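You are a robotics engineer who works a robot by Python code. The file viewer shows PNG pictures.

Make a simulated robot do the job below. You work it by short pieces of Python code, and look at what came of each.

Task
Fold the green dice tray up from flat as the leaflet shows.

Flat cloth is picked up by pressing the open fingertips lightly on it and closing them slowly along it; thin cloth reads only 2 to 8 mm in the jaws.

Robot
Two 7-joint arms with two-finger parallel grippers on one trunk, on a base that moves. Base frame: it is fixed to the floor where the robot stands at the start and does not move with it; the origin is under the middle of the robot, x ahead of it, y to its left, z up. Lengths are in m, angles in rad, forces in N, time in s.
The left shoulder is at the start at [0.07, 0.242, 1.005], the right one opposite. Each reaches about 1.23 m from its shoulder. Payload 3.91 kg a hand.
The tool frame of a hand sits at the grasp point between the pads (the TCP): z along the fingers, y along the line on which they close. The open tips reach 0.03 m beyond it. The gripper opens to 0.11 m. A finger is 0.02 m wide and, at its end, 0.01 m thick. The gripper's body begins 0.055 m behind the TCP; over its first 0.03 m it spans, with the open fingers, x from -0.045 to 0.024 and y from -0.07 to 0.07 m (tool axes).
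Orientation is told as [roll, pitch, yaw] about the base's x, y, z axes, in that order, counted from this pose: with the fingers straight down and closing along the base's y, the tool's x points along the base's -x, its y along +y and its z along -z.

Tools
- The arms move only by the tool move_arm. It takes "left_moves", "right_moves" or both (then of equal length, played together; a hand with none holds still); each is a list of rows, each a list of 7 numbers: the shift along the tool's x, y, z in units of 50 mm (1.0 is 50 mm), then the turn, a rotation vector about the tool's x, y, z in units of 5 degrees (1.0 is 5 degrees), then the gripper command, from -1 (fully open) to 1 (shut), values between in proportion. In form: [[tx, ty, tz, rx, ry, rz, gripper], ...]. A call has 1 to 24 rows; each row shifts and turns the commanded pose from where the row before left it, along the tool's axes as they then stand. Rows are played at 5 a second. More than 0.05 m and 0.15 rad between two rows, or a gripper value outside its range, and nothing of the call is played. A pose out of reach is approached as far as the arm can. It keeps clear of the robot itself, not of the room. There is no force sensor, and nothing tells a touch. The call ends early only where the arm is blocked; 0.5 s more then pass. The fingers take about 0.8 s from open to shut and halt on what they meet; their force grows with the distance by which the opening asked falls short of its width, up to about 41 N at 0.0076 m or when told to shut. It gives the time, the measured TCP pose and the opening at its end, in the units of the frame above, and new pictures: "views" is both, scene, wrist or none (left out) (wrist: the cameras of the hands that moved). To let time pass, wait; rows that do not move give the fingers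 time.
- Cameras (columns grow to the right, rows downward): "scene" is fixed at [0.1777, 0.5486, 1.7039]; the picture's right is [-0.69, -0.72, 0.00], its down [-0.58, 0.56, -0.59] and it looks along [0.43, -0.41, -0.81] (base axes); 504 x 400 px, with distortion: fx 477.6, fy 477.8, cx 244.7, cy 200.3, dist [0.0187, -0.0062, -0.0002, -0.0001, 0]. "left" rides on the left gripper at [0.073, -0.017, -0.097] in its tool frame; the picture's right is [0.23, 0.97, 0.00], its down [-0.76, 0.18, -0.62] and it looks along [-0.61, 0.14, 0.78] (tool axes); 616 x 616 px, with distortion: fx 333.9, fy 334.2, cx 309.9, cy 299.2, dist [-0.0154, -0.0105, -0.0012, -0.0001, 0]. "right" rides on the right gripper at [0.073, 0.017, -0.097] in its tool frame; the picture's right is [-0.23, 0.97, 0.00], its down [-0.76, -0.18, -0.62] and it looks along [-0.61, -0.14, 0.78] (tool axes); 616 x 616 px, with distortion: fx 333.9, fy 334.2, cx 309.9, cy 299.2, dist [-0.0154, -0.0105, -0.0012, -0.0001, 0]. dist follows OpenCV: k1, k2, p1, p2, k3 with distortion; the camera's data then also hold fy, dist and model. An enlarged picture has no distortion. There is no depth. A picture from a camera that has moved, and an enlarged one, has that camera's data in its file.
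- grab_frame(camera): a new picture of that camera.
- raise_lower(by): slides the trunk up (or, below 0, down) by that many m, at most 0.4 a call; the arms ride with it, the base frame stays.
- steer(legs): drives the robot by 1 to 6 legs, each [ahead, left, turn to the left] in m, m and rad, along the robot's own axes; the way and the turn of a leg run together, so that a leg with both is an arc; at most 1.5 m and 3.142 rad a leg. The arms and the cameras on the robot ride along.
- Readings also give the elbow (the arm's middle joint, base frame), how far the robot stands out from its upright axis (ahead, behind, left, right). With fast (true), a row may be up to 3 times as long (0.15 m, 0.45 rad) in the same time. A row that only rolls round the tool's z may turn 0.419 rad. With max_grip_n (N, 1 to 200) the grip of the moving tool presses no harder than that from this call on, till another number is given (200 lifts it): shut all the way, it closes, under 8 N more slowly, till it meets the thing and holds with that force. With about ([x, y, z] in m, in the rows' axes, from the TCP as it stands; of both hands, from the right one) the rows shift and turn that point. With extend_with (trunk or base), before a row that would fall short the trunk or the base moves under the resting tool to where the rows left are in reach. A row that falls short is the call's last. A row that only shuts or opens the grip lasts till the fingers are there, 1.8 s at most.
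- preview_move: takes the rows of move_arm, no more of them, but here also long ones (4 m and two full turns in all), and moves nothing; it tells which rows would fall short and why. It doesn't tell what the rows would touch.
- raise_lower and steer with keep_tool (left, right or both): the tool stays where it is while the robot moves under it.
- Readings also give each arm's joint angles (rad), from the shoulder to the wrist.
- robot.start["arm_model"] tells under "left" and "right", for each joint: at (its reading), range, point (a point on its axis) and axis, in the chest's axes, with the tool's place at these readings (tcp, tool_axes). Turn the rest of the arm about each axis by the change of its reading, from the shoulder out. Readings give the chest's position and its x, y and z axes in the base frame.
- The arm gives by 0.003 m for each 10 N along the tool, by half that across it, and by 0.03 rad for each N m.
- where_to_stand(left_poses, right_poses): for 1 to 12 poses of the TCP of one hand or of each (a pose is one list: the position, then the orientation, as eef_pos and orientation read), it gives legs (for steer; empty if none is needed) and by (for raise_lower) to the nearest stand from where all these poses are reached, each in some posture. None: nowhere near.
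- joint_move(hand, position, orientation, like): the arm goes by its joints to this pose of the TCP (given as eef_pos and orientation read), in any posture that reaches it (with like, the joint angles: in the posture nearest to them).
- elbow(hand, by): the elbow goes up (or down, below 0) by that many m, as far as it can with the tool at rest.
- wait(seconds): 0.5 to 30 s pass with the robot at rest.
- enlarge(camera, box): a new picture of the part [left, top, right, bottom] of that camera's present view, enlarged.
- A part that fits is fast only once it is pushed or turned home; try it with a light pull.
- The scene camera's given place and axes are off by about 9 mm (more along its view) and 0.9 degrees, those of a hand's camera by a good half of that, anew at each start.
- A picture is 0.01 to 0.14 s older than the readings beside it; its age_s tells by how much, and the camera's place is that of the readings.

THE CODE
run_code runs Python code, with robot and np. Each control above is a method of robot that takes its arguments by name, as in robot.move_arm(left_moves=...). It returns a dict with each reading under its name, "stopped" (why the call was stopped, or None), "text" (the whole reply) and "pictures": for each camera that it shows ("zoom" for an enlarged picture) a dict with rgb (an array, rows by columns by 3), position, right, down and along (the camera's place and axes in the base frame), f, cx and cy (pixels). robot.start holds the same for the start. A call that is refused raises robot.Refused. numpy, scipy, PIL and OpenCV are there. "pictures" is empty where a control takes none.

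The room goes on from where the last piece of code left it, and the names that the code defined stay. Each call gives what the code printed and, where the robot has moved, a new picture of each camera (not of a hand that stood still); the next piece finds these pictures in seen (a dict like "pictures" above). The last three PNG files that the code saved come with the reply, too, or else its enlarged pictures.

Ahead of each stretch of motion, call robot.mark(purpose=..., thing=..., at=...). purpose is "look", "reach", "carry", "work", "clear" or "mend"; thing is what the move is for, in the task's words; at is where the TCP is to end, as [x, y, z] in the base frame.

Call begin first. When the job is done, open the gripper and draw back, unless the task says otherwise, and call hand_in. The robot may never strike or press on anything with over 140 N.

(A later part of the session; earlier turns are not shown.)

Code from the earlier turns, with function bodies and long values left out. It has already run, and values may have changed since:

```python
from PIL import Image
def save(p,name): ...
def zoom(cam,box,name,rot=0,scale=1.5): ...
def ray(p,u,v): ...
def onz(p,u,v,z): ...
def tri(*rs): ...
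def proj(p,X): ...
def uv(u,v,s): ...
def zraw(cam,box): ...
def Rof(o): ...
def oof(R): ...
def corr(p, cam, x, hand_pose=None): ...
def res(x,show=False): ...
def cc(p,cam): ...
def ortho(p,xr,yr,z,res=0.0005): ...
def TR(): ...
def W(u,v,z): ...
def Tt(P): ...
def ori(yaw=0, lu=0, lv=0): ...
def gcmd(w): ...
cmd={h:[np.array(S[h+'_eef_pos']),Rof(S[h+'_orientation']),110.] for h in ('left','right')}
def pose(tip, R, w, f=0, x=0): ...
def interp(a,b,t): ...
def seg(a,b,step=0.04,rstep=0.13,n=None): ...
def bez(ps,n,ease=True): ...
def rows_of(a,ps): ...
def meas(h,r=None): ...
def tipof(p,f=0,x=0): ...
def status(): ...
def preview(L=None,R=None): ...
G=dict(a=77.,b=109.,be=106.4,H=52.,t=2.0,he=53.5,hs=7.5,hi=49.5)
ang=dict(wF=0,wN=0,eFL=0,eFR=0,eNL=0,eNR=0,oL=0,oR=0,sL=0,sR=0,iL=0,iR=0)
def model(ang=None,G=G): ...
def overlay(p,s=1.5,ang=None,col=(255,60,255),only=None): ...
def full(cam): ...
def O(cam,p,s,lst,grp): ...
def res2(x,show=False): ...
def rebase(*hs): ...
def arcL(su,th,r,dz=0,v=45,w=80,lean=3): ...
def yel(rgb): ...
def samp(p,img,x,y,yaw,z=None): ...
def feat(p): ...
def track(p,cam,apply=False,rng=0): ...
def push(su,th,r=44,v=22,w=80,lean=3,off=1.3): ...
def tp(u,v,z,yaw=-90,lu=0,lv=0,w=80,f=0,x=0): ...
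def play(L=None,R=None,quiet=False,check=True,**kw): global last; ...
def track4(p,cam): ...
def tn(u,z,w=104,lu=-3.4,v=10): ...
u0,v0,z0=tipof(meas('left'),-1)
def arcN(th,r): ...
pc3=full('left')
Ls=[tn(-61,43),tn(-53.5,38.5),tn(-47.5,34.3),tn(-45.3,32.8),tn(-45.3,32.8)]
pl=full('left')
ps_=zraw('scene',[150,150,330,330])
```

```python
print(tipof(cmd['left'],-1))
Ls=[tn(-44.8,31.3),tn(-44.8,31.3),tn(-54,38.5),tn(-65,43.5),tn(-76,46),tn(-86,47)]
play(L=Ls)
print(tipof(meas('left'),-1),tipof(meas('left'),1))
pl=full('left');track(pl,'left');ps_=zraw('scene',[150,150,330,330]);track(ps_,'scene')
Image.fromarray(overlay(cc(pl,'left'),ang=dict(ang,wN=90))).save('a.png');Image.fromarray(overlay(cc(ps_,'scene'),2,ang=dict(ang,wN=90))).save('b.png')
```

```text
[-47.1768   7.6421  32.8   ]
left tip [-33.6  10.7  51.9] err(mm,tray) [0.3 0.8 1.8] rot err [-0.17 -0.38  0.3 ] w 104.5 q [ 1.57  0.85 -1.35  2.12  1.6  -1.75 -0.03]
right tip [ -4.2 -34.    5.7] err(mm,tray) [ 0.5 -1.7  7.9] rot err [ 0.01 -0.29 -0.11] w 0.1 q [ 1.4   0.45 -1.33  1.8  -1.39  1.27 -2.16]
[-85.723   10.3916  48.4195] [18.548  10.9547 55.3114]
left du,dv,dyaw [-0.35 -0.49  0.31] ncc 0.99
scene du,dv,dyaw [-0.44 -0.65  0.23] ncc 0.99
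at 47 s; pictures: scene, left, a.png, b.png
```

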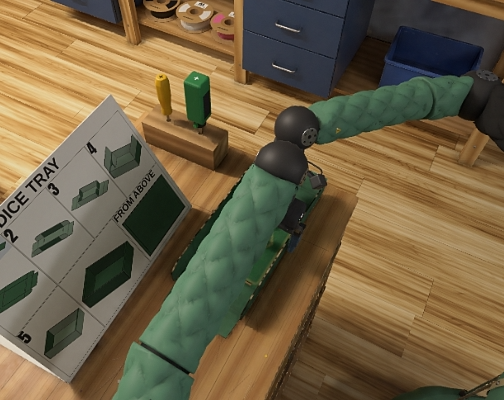

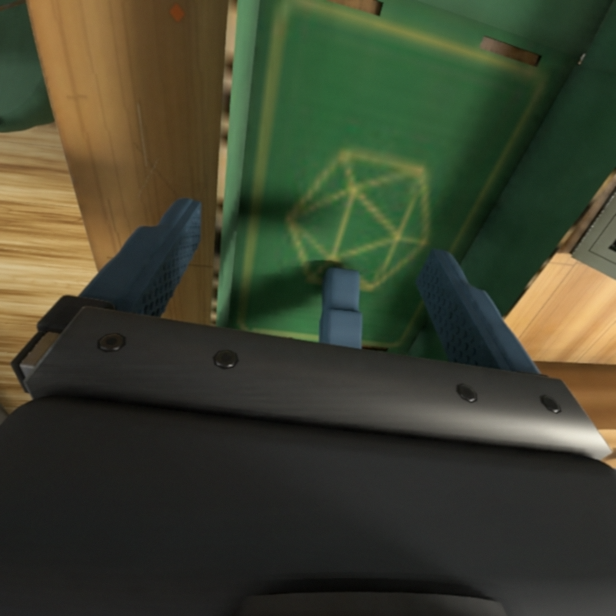

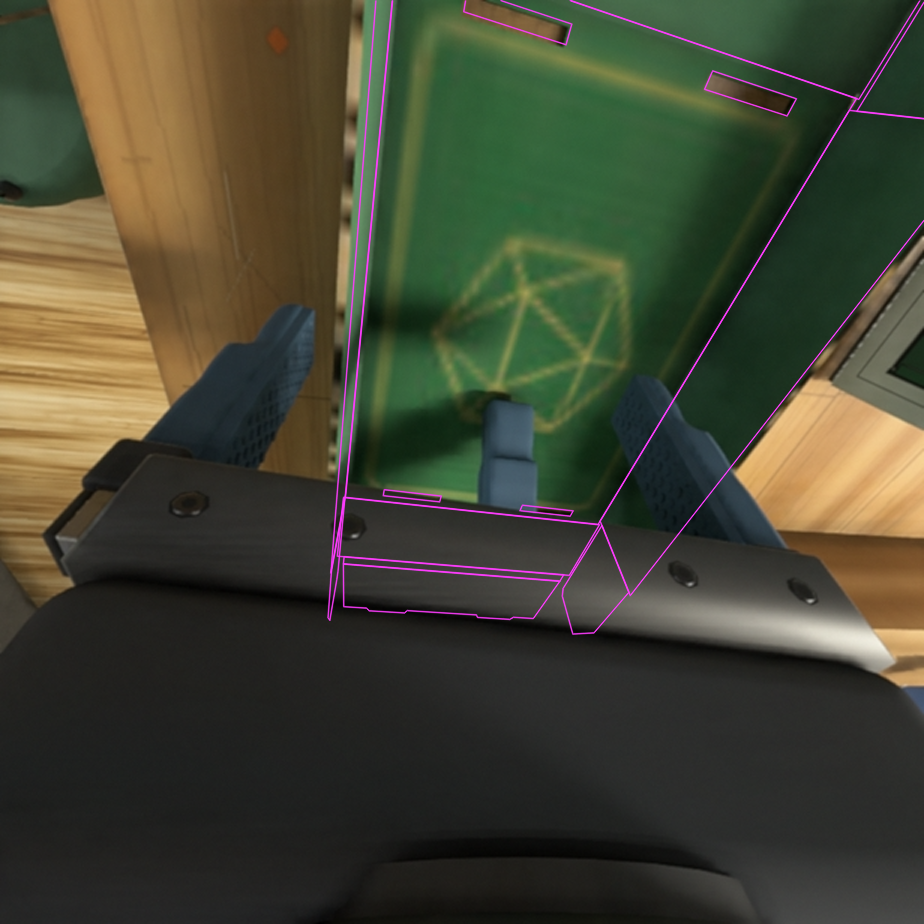

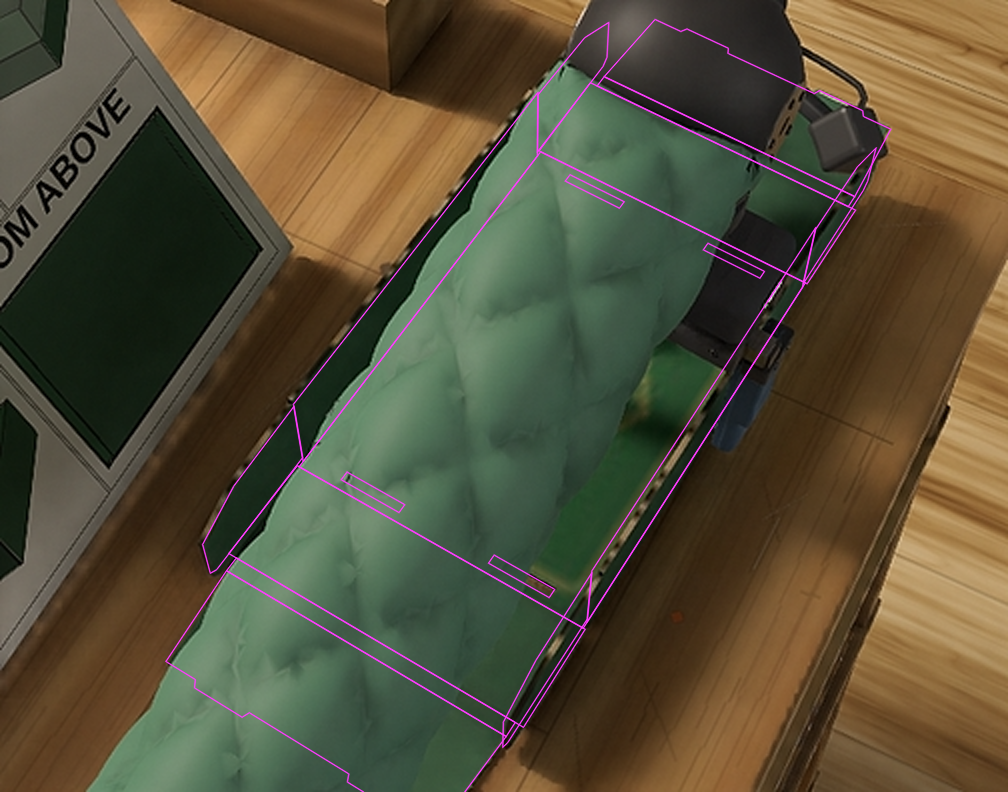

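```python
track(ps_,'scene',True);ang['wN']=89
def earc(su,sv,ph,a,b,l=48,gap=0):
    p=np.radians(ph);e=np.array([-su*np.sin(p),sv*np.cos(p)]);n=np.array([su*np.cos(p),sv*np.sin(p)])
    return np.array([su*77.8,sv*105.7])+l*e+(1.5+gap+a*abs(n[0])+b*abs(n[1]))*n
def earNL(ph,gap=0,w=70):
    c=earc(-1,1,ph,6.5,10,gap=gap);return tp(c[0]+6.5,c[1],11,f=-1,w=w)
s0=earNL(0,6)
Ls=bez([cmd['left'],tp(-88,90,25,lu=-1,f=-1,w=80),s0],6)+[earNL(ph) for ph in (8,26,46,66,86,104,120,133,138,138,125,105,88,78)]
robot.mark(purpose='work',thing='fold the near left ear in',at=list(map(float,earNL(138)[0])))
play(L=Ls)
print(tipof(meas('left'),-1),tipof(meas('left'),1))
pl=full('left');track(pl,'left');ps_=zraw('scene',[150,150,330,330]);track(ps_,'scene')
Image.fromarray(overlay(cc(pl,'left'),ang=dict(ang,eNL=90))).save('a.png');Image.fromarray(overlay(cc(ps_,'scene'),2,ang=dict(ang,eNL=90))).save('b.png')
```

```text
scene du,dv,dyaw [-0.44 -0.65  0.23] ncc 0.99
left tip [  6.7 127.9  12.7] err(mm,tray) [-1.5 -0.1  1.7] rot err [-0.11 -0.4   0.24] w 69.8 q [ 1.51  1.06 -1.37  2.09  1.6  -1.71 -0.26]
right tip [ -3.9 -33.4   5.4] err(mm,tray) [ 0.3 -1.8  7.6] rot err [ 0.02 -0.4  -0.11] w 0.1 q [ 1.4   0.45 -1.33  1.8  -1.39  1.27 -2.16]
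[-28.2105 127.7147  12.4565] [ 41.5871 128.0102  12.9451]
left du,dv,dyaw [-0.57 -0.09 -0.03] ncc 0.99
scene du,dv,dyaw [-0.11  0.24 -0.13] ncc 0.97
at 52 s; pictures: scene, left, a.png, b.png
```

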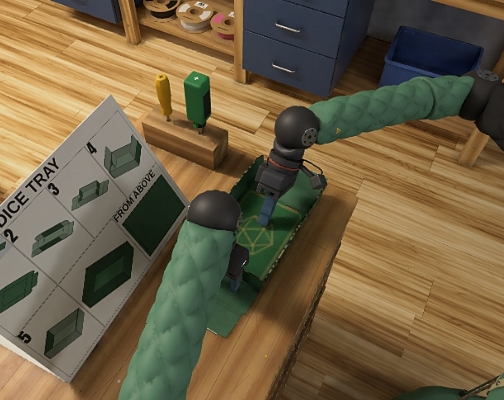

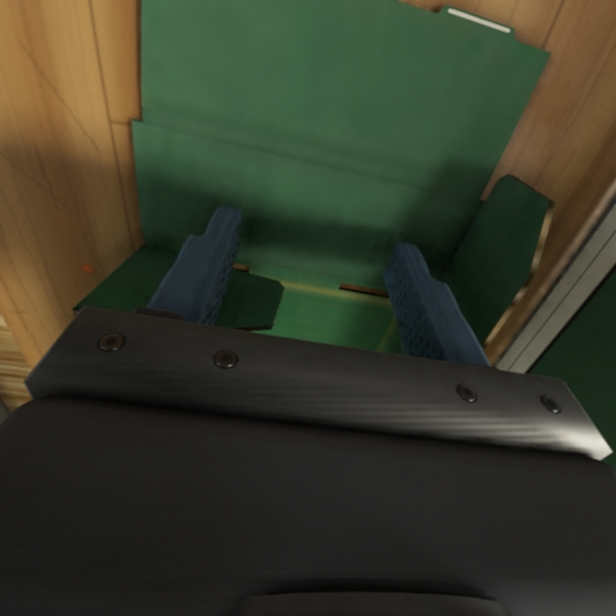

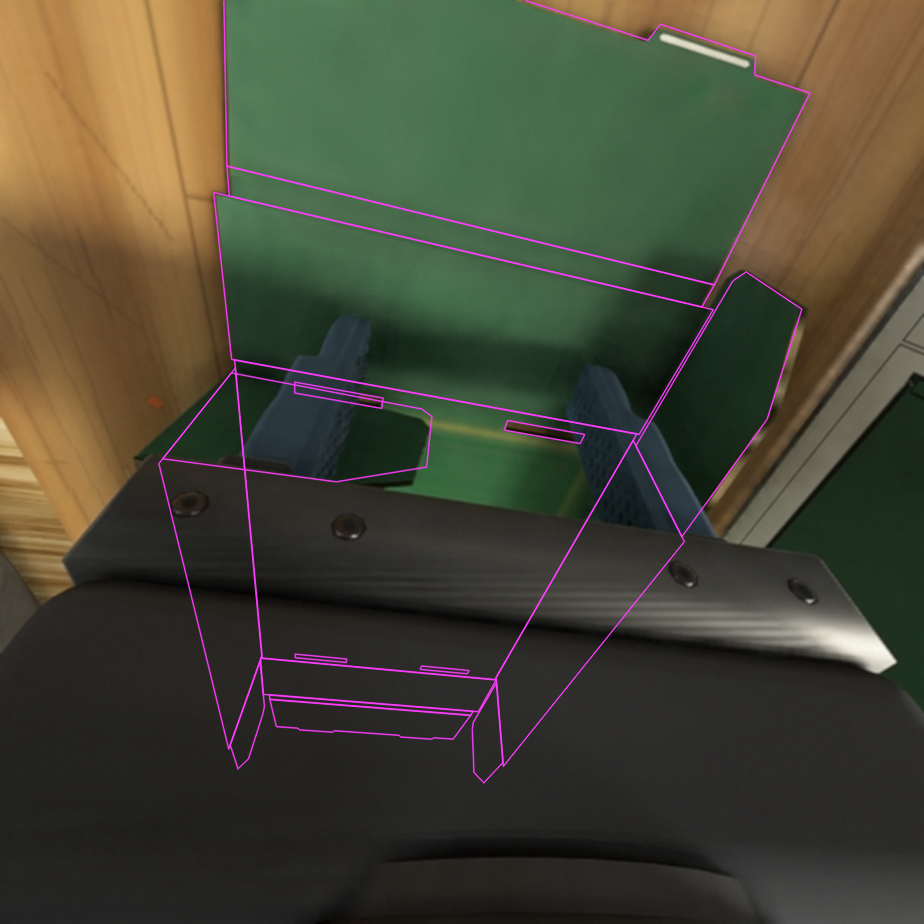

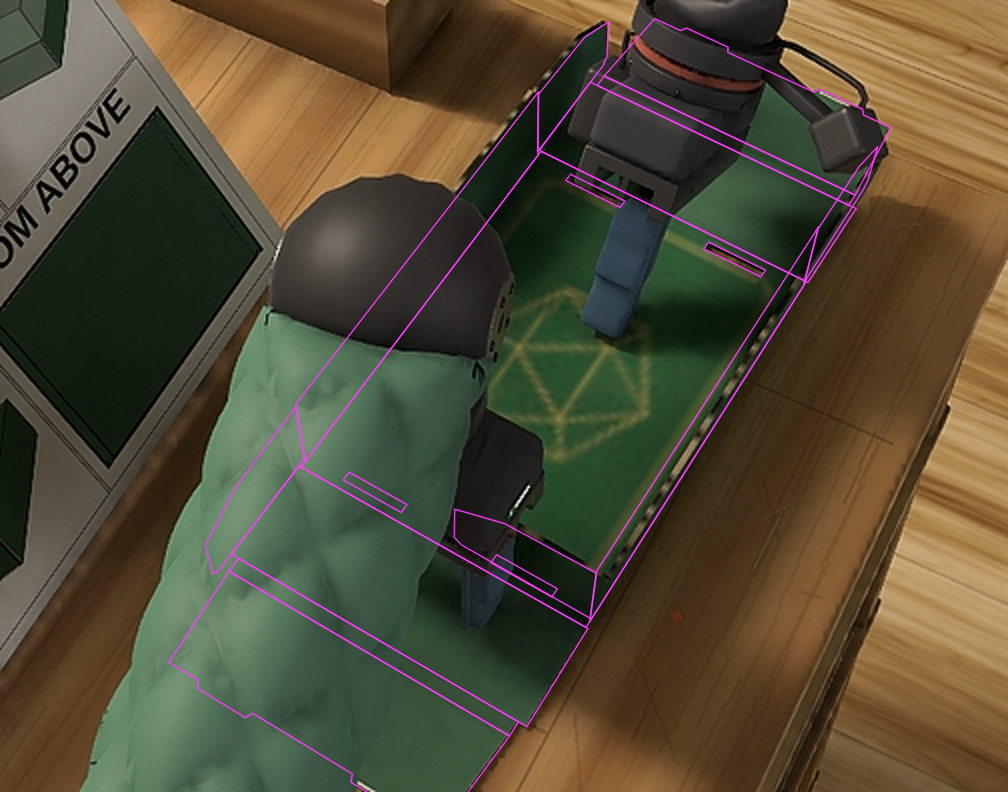

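```python
ang['eNL']=93;ang['wN']=87
def earFL(ph,gap=0):
    c=earc(1,1,ph,12,10,gap=gap);return tp(c[0],c[1],11,w=0)
Ls=[tp(13,146,13,w=40),tp(26,170,14,w=5),tp(48,192,14,w=0),tp(76,200,14,w=0),tp(98,188,13,w=0),tp(101,168,12,w=0),earFL(0,3)]+[earFL(ph) for ph in (12,30,48,67,86,104,120,133,138,138,125,105,88,78)]
robot.mark(purpose='work',thing='fold the far left ear in',at=list(map(float,earFL(138)[0])))
play(L=Ls)
pl=full('left');track(pl,'left');ps_=zraw('scene',[150,150,330,330]);track(ps_,'scene')
Image.fromarray(overlay(cc(pl,'left'),ang=dict(ang,eFL=90))).save('a.png');Image.fromarray(overlay(cc(ps_,'scene'),2,ang=dict(ang,eFL=90))).save('b.png')
```

```text
left tip [ 31.6 130.4  12.3] err(mm,tray) [-2.3  1.4  1.3] rot err [-0.17 -0.29  0.36] w 0.0 q [ 1.5   1.04 -1.35  2.03  1.59 -1.72 -0.3 ]
right tip [ -4.  -33.4   5.4] err(mm,tray) [ 0.2 -1.8  7.6] rot err [ 0.02 -0.4  -0.11] w 0.1 q [ 1.41  0.45 -1.33  1.8  -1.39  1.27 -2.16]
left du,dv,dyaw [0. 0. 0.] ncc -1.00
scene du,dv,dyaw [-0.15  0.22 -0.11] ncc 0.99
at 56 s; pictures: scene, left, a.png, b.png
```

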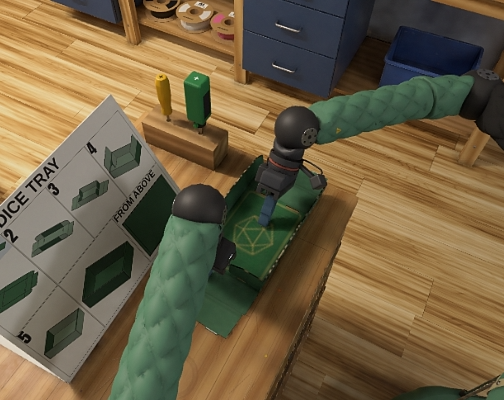

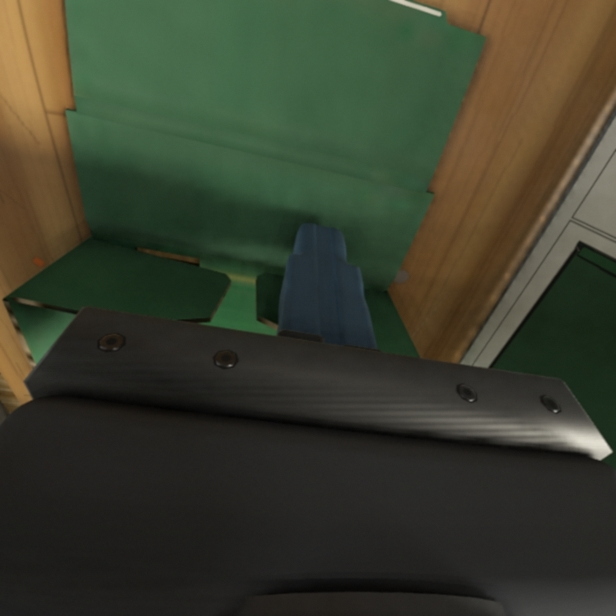

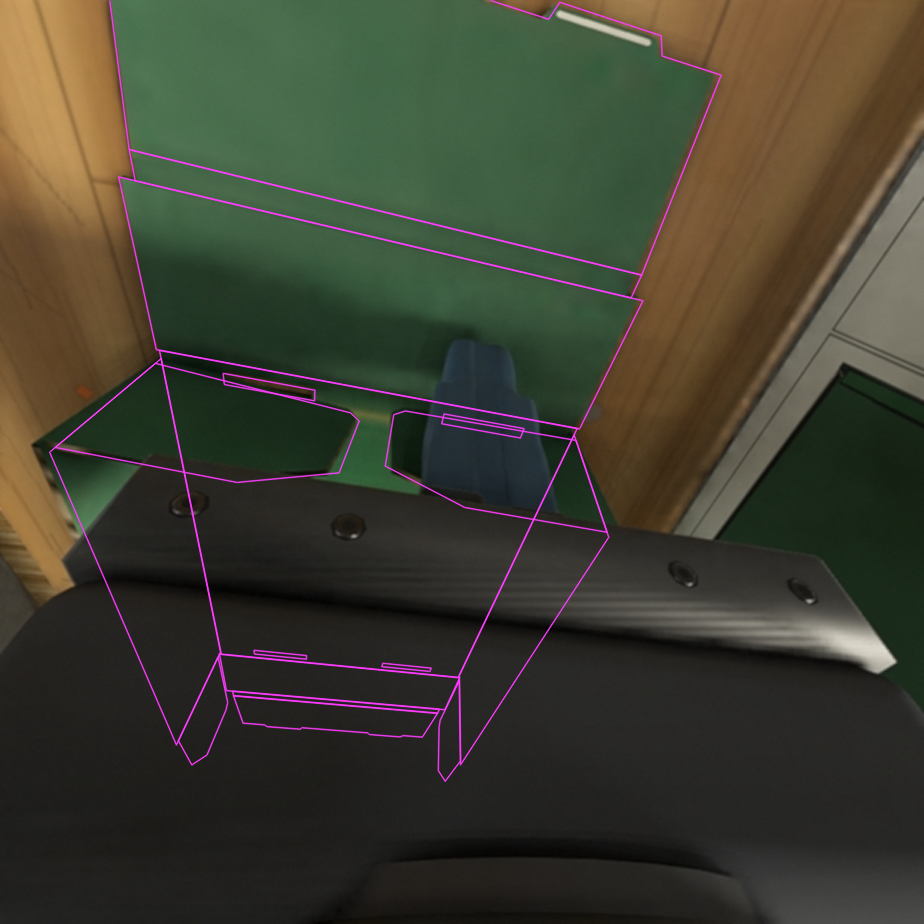

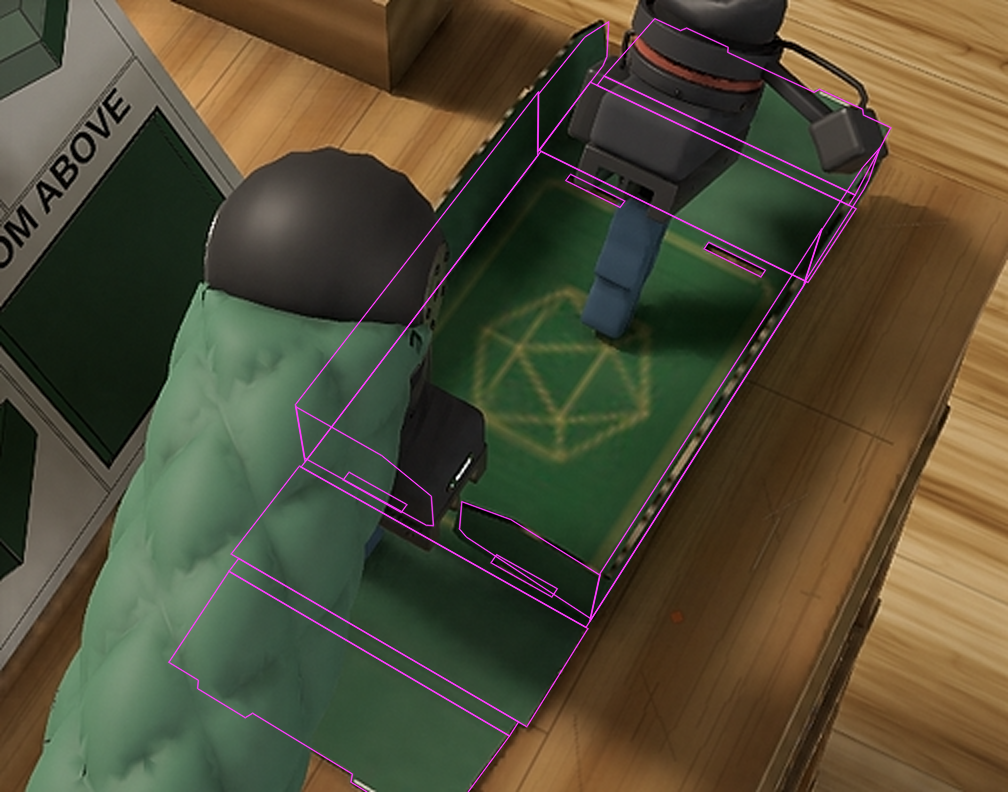

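```python
ang['eFL']=92;ang['wN']=85;ang['wF']=86
def earR(su,ph,gap=0):
    c=earc(su,-1,ph,10,12,gap=gap);return tp(c[0],c[1],11,yaw=0,w=0)
Lh=tp(0,10,6,lv=15,w=0)
l1=tp(30,130,48,lv=1,w=0)
Ls=[tp(33,130,26,w=0),l1]+bez([l1,tp(25,128,95,lv=4,w=0),tp(0,15,100,lv=13,w=0),Lh],11)+[tp(0,9.3,1,lv=15,w=0),tp(0,9,-1.8,lv=15,w=0)]
r1=pose((-4,-33,14),ori(0,lv=-31),0);r2=earR(1,0,7)
Rs=[r1]+bez([r1,tp(0,-40,90,yaw=0,lv=-22,w=0),tp(108,-150,135,yaw=0,lv=-3,w=0),r2],14)
for a_,b_ in zip(Ls,Rs): print(np.round(tipof(a_)),np.round(tipof(b_)))
preview(L=Ls,R=Rs);
```

```text
[ 33. 130.  26.] [ -4. -33.  14.]
[ 30. 130.  48.] [ -3. -34.  24.]
[ 29. 129.  56.] [  0. -38.  35.]
[ 27. 124.  65.] [  6. -44.  48.]
[ 24. 114.  73.] [ 14. -53.  61.]
[20. 99. 79.] [ 25. -65.  73.]
[15. 81. 81.] [ 38. -79.  82.]
[11. 61. 77.] [ 52. -94.  87.]
[ 7. 43. 69.] [  66. -110.   87.]
[ 3. 28. 55.] [  78. -124.   83.]
[ 1. 17. 39.] [  87. -135.   73.]
[ 0. 12. 21.] [  93. -144.   59.]
[-0. 10.  6.] [  96. -150.   43.]
[0. 9. 1.] [  97. -153.   26.]
[ 0.  9. -2.] [  96. -154.   11.]
every row is in reach
at 56 s; pictures: scene
```

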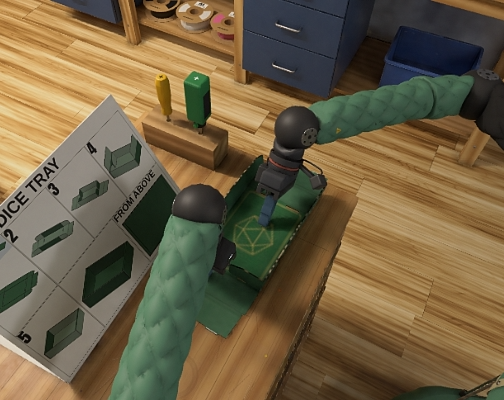

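```python
r2=earR(1,0,12)
Rs=[r1]+bez([r1,tp(0,-40,90,yaw=0,lv=-22,w=0),tp(114,-150,135,yaw=0,lv=-3,w=0),r2],14)
robot.mark(purpose='reach',thing='far right ear (left hand to the base, to hold it)',at=list(map(float,r2[0])))
play(L=Ls,R=Rs)
pl=full('left');track(pl,'left');pr=full('right');ps_=zraw('scene',[150,120,350,340]);track(ps_,'scene')
Image.fromarray(overlay(cc(pl,'left'))).save('a.png');Image.fromarray(overlay(cc(pr,'right'))).save('c.png');Image.fromarray(overlay(cc(ps_,'scene'),2)).save('b.png')
```

```text
left tip [-1.3 11.7  4.7] err(mm,tray) [-1.7  2.7  6.5] rot err [ 0.05 -0.5   0.43] w 0.0 q [ 1.44  0.94 -1.31  2.08  1.6  -1.48 -0.16]
right tip [ 100.2 -151.3    9.4] err(mm,tray) [-1.   2.5 -1.6] rot err [-0.23  0.23  0.02] w 0.1 q [ 1.62  0.35 -1.53  1.51 -1.53  1.63 -2.26]
left du,dv,dyaw [-0.8   1.26 -0.05] ncc 0.99
scene du,dv,dyaw [-0.38  0.22  0.05] ncc 0.99
at 60 s; pictures: scene, right, left, a.png, c.png, b.png
```

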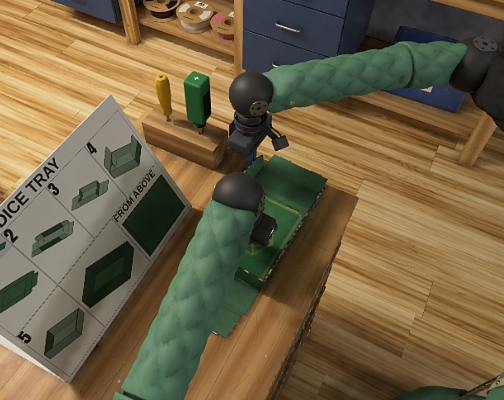

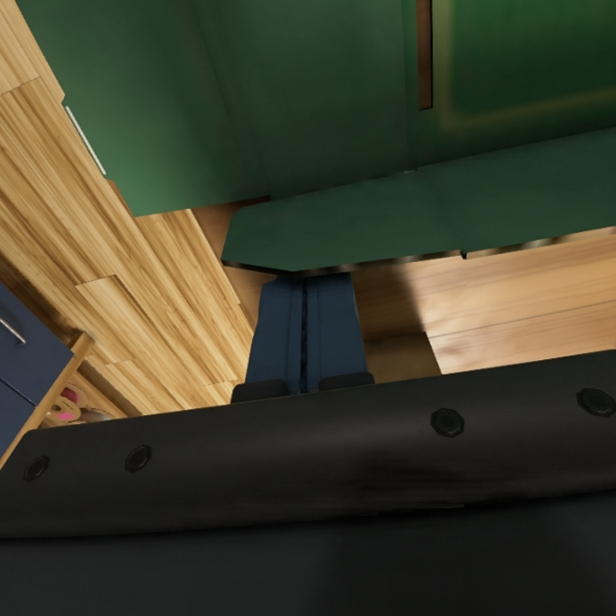

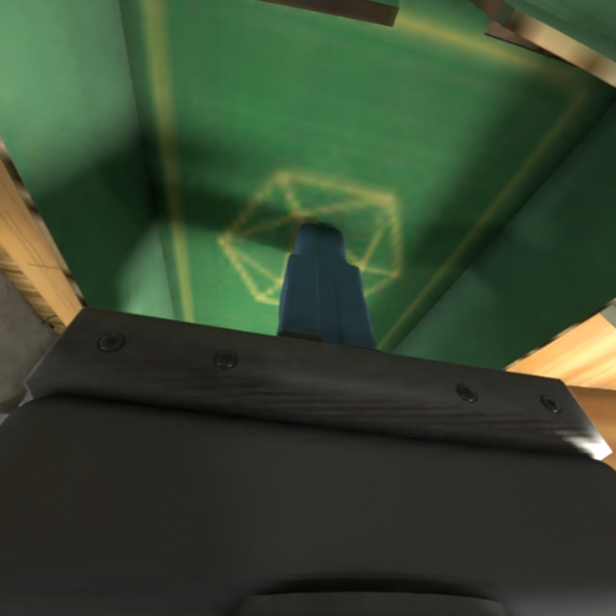

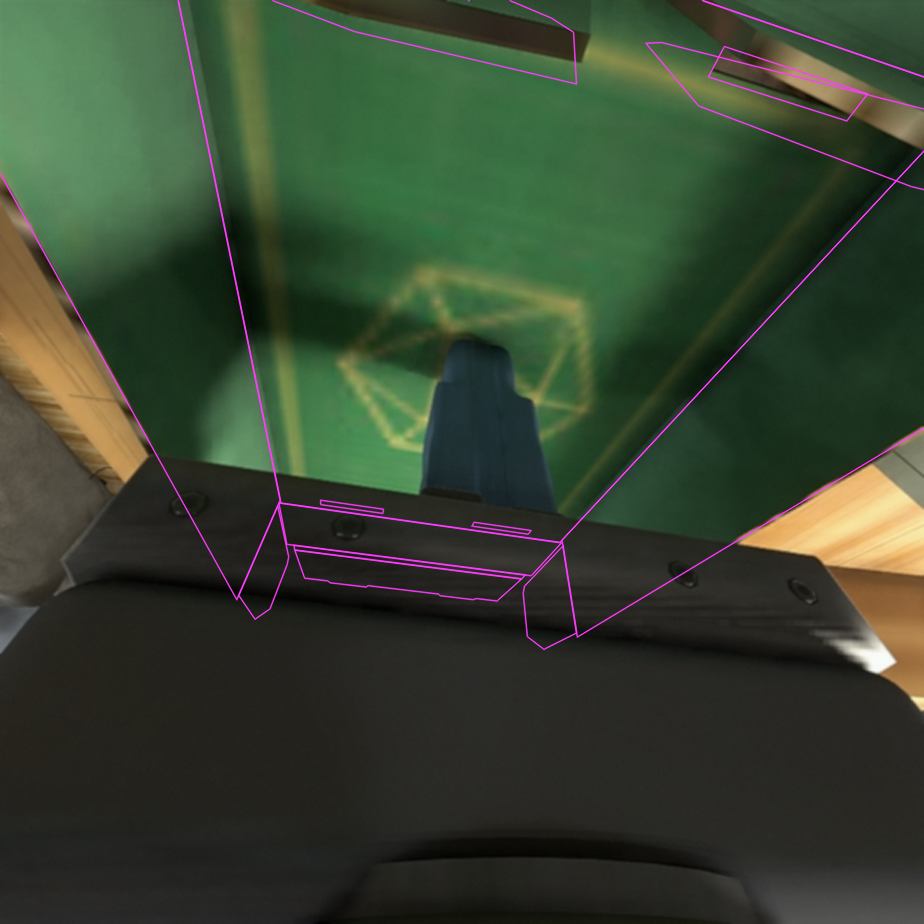

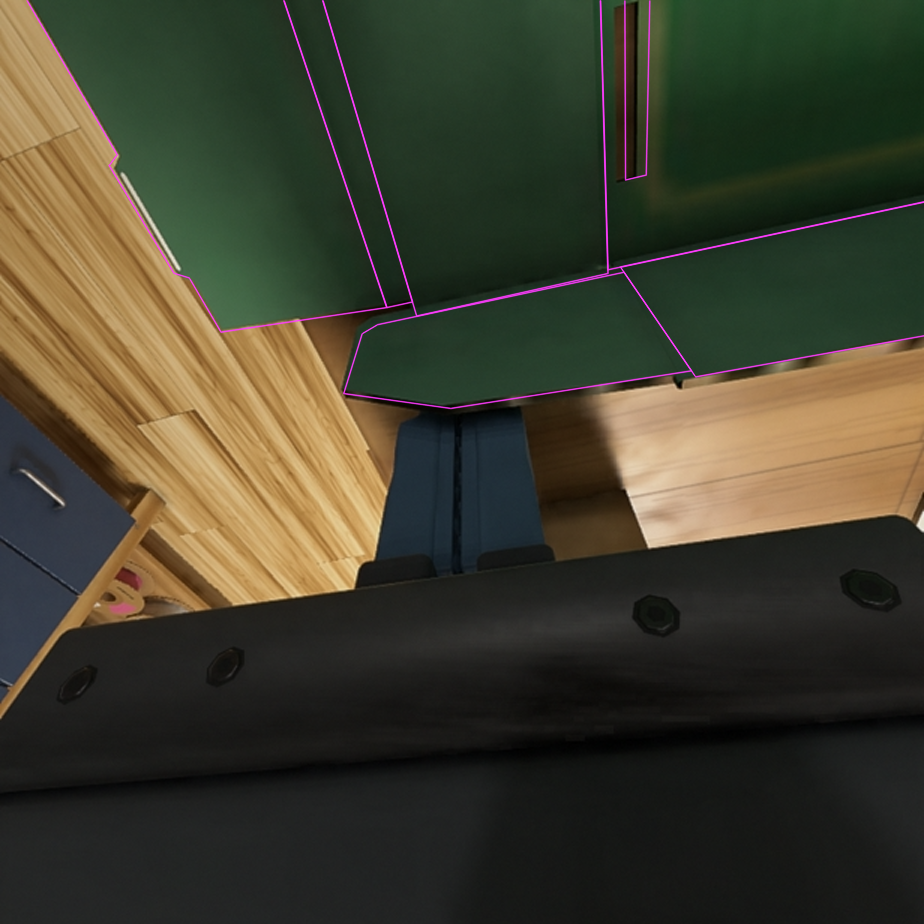

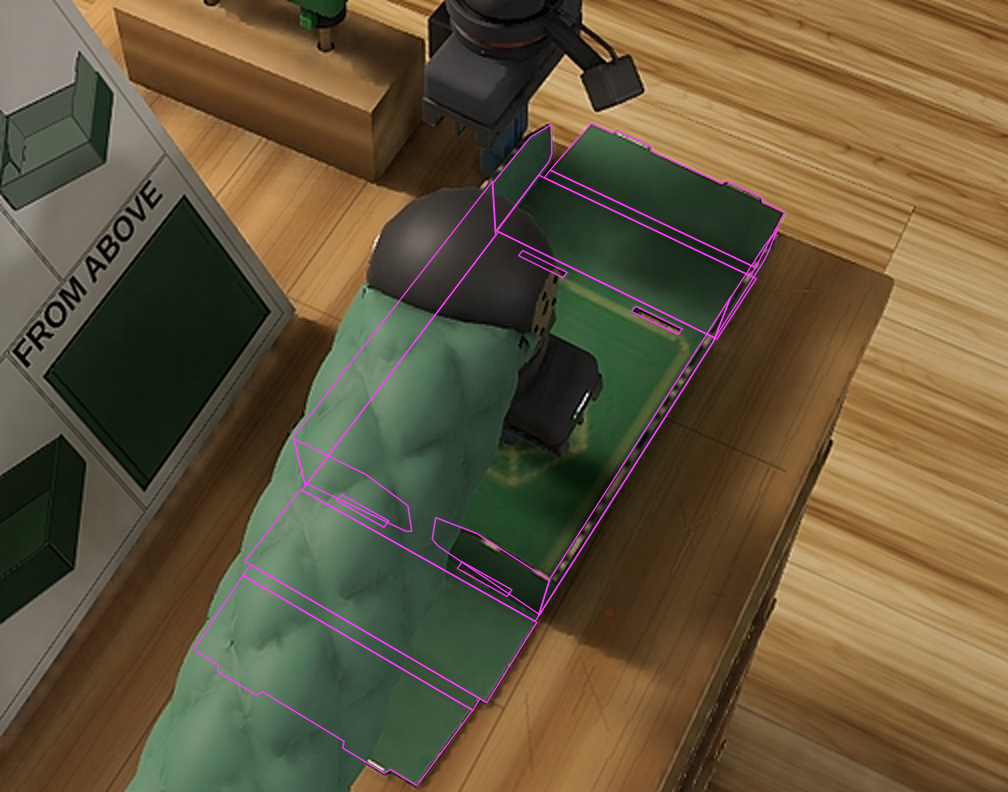

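```python
phs=(12,30,48,67,86,104,120,133,138,138,125,105,88,76)
Rs=[earR(1,0,3)]+[earR(1,ph) for ph in phs]
robot.mark(purpose='work',thing='fold the far right ear in',at=list(map(float,earR(1,138)[0])))
play(R=Rs)
pr=full('right');ps_=zraw('scene',[190,120,350,280]);track(ps_,'scene')
Image.fromarray(overlay(cc(pr,'right'),ang=dict(ang,eFR=90))).save('c.png');Image.fromarray(overlay(cc(ps_,'scene'),2,ang=dict(ang,eFR=90))).save('b.png')
```

```text
left tip [-1.3 11.6  4.7] err(mm,tray) [-1.6  2.5  6.5] rot err [ 0.05 -0.5   0.43] w 0.0 q [ 1.44  0.94 -1.32  2.08  1.6  -1.48 -0.16]
right tip [  32.9 -131.7    9.3] err(mm,tray) [-2.   0.8 -1.7] rot err [-0.17  0.23  0.02] w 0.1 q [ 1.63  0.4  -1.53  1.7  -1.52  1.62 -2.12]
scene du,dv,dyaw [-0.37  0.11 -0.01] ncc 0.99
at 63 s; pictures: scene, right, c.png, b.png
```

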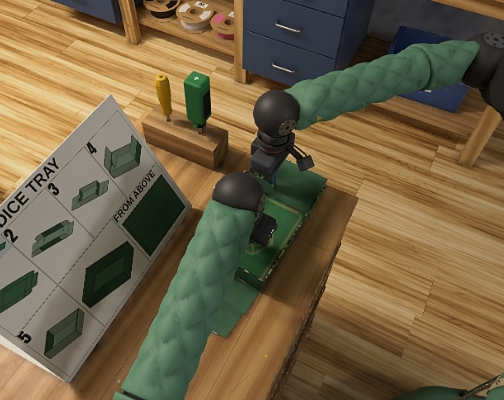

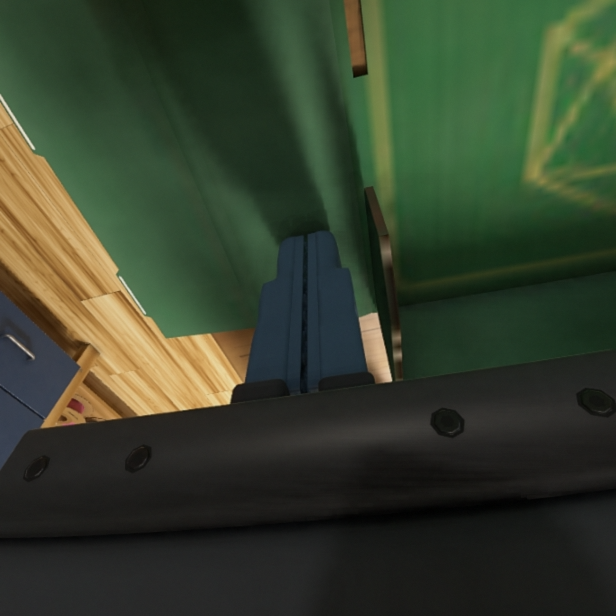

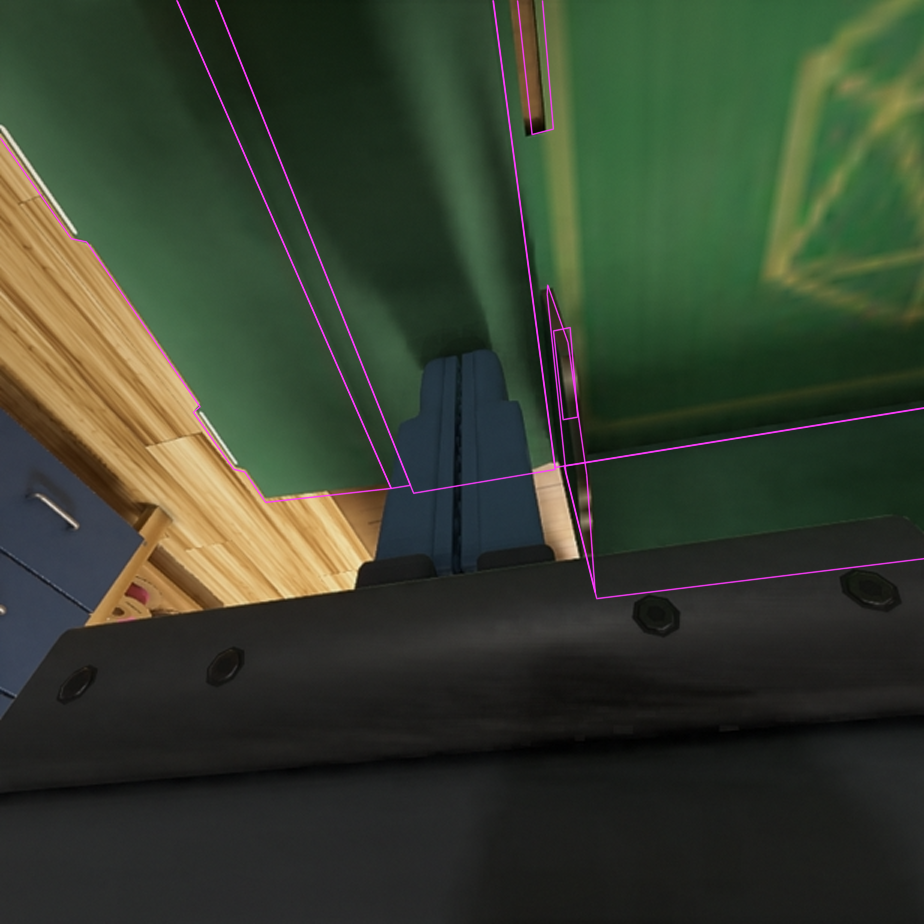

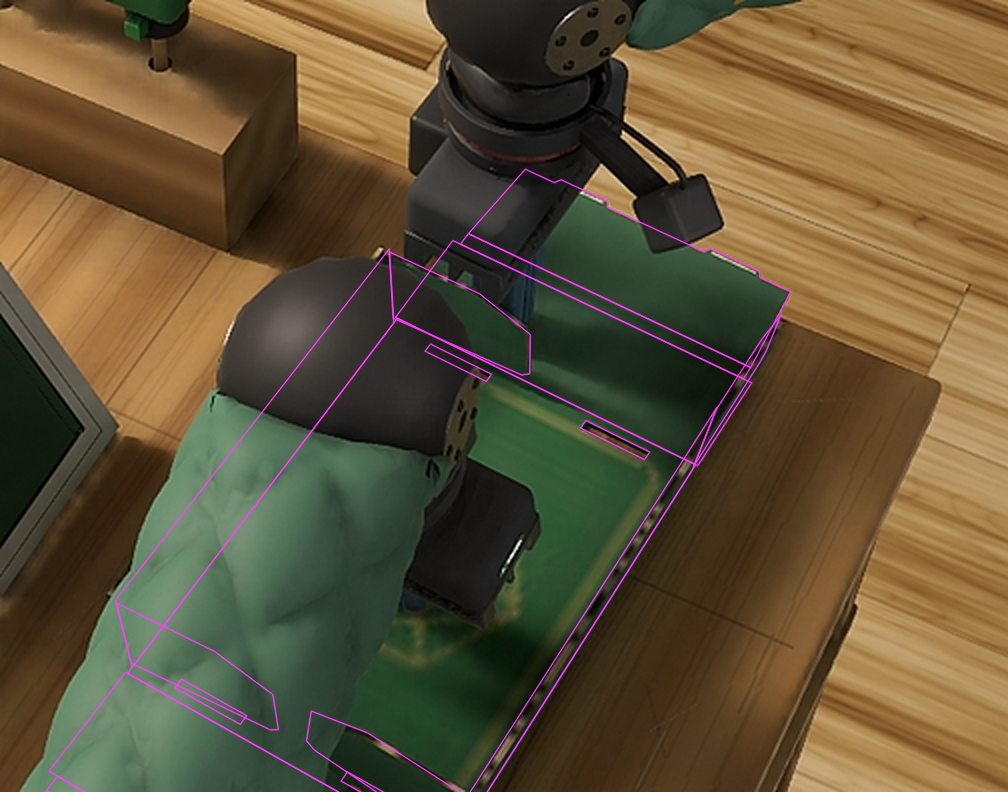

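```python
ang['eFR']=91
Rs=[tp(u,v,z,yaw=0,w=0) for u,v,z in ((15,-152,13),(-16,-180,15),(-52,-200,15),(-84,-204,15),(-104,-190,14),(-104,-168,13))]+[earR(-1,0,4)]+[earR(-1,ph) for ph in (12,30,48,67,86,104,121,135,141,141,127,106,88,76)]
robot.mark(purpose='work',thing='fold the near right ear in',at=list(map(float,earR(-1,141)[0])))
play(R=Rs)
pr=full('right');ps_=zraw('scene',[190,120,350,280]);track(ps_,'scene');track(pr,'right')
Image.fromarray(overlay(cc(pr,'right'),ang=dict(ang,eNR=90))).save('c.png');Image.fromarray(overlay(cc(ps_,'scene'),2,ang=dict(ang,eNR=90))).save('b.png')
```

```text
left tip [-1.  11.   4.7] err(mm,tray) [-1.4  2.1  6.5] rot err [-0.07 -0.61  0.46] w 0.0 q [ 1.44  0.94 -1.31  2.08  1.6  -1.48 -0.16]
right tip [ -37.1 -132.7   10.2] err(mm,tray) [-2.  -0.2 -0.8] rot err [-0.17  0.11  0.14] w 0.1 q [ 1.63  0.47 -1.52  1.88 -1.5   1.63 -2.01]
scene du,dv,dyaw [-0.33  0.02 -0.11] ncc 0.99
right du,dv,dyaw [-0.88 -1.87 -0.12] ncc 0.97
at 68 s; pictures: scene, right, c.png, b.png
```

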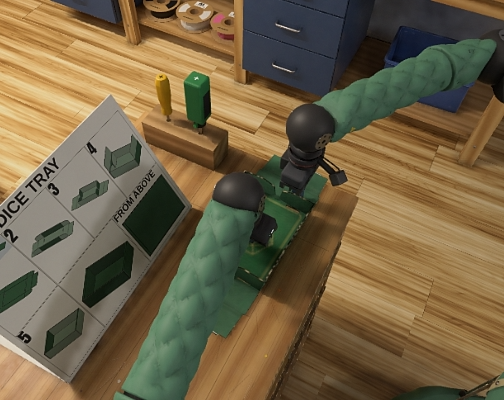

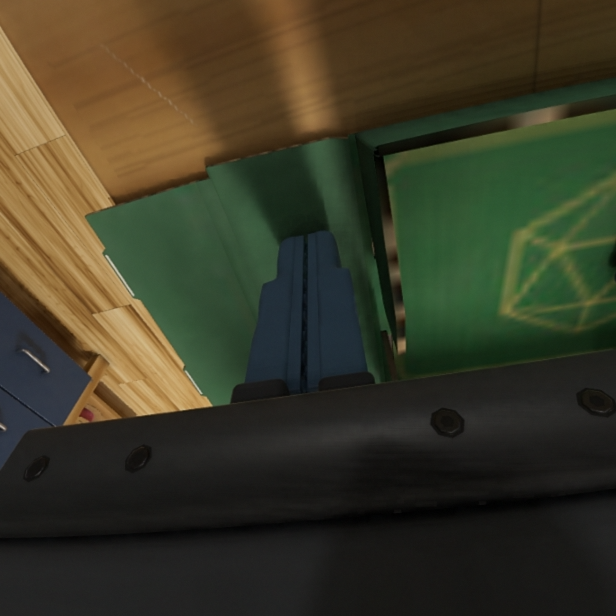

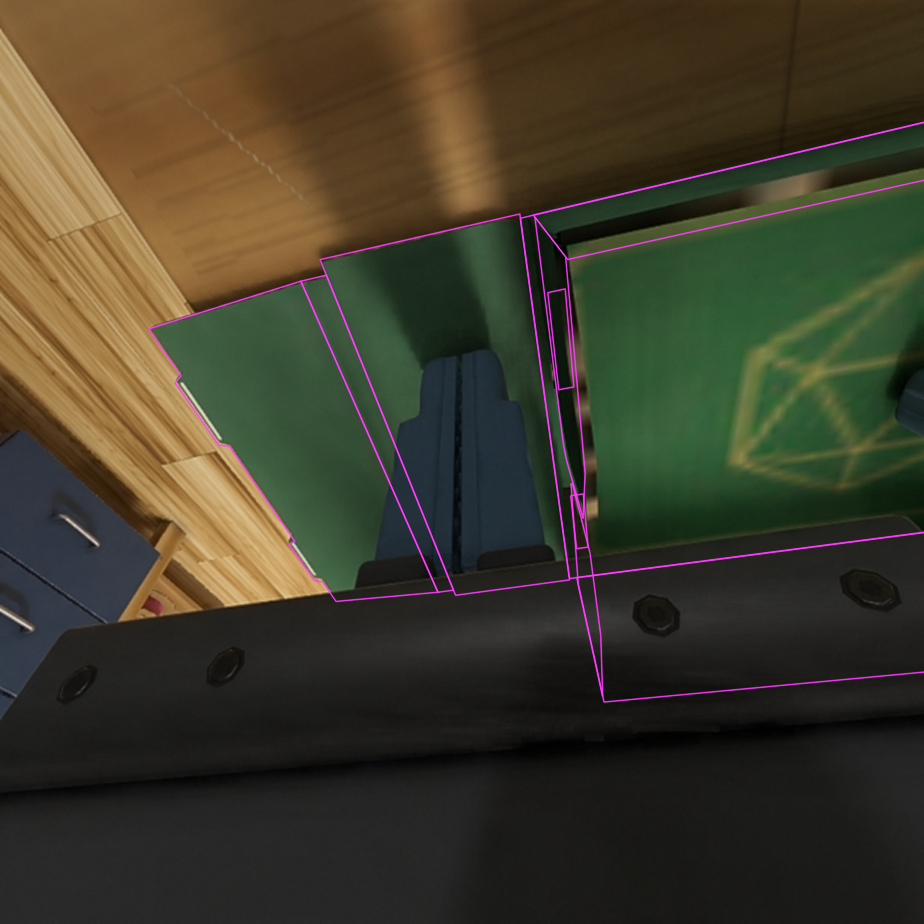

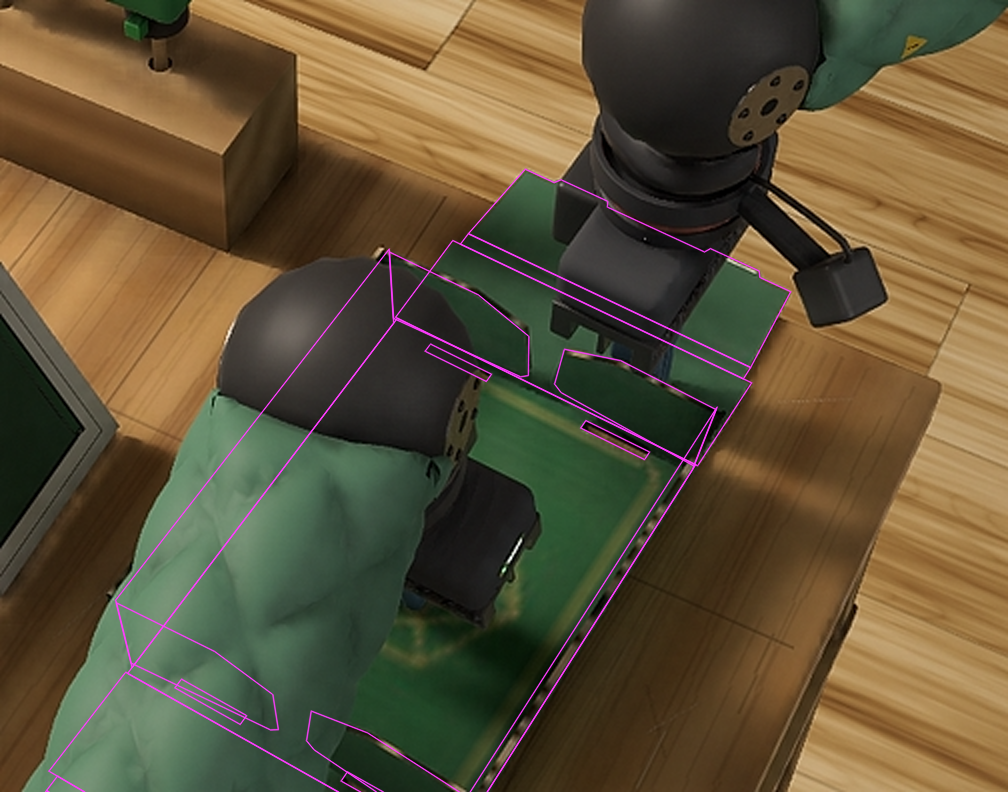

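```python
ang['eNR']=94;ang['wN']=84;ang['wF']=84;ang['eFL']=90
def ramp(v,z,lam=45,u=12):
    l=np.radians(lam);return tp(u,v-10*np.cos(l),z-10*np.sin(l),yaw=0,lv=-lam,w=0)
r1=ramp(-240,10)
Rs=bez([cmd['right'],ramp(-170,50,15,-15),ramp(-255,50,42,10),r1],9)+[ramp(-228,-5),ramp(-217,-16),ramp(-209,-22)]
for b_ in Rs: print(np.round(tipof(b_)))
robot.mark(purpose='reach',thing='right end wall, from under its overhanging flap',at=list(map(float,Rs[-1][0])))
play(R=Rs)
pr=full('right');ps_=zraw('scene',[230,110,350,230])
Image.fromarray(overlay(cc(pr,'right'))).save('c.png');Image.fromarray(overlay(cc(ps_,'scene'),2)).save('b.png')
```

```text
[ -31. -143.   18.]
[ -24. -159.   26.]
[ -17. -180.   32.]
[  -9. -202.   35.]
[  -1. -222.   34.]
[   5. -238.   29.]
[   9. -247.   20.]
[  11. -249.   11.]
[  12. -247.    3.]
[  12. -235.  -12.]
[  12. -224.  -23.]
[  12. -216.  -29.]
left tip [-0.3 10.   5. ] err(mm,tray) [-0.7  1.   6.8] rot err [ 0.05 -0.61  0.46] w 0.0 q [ 1.44  0.94 -1.31  2.08  1.6  -1.48 -0.16]
right tip [   9.5 -216.3  -31.9] err(mm,tray) [-2.5 -0.1 -2.7] rot err [-0.31 -0.    0.08] w 0.1 q [ 1.27  0.72 -1.24  1.74 -1.17  1.24 -2.51]
at 71 s; pictures: scene, right, c.png, b.png
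```

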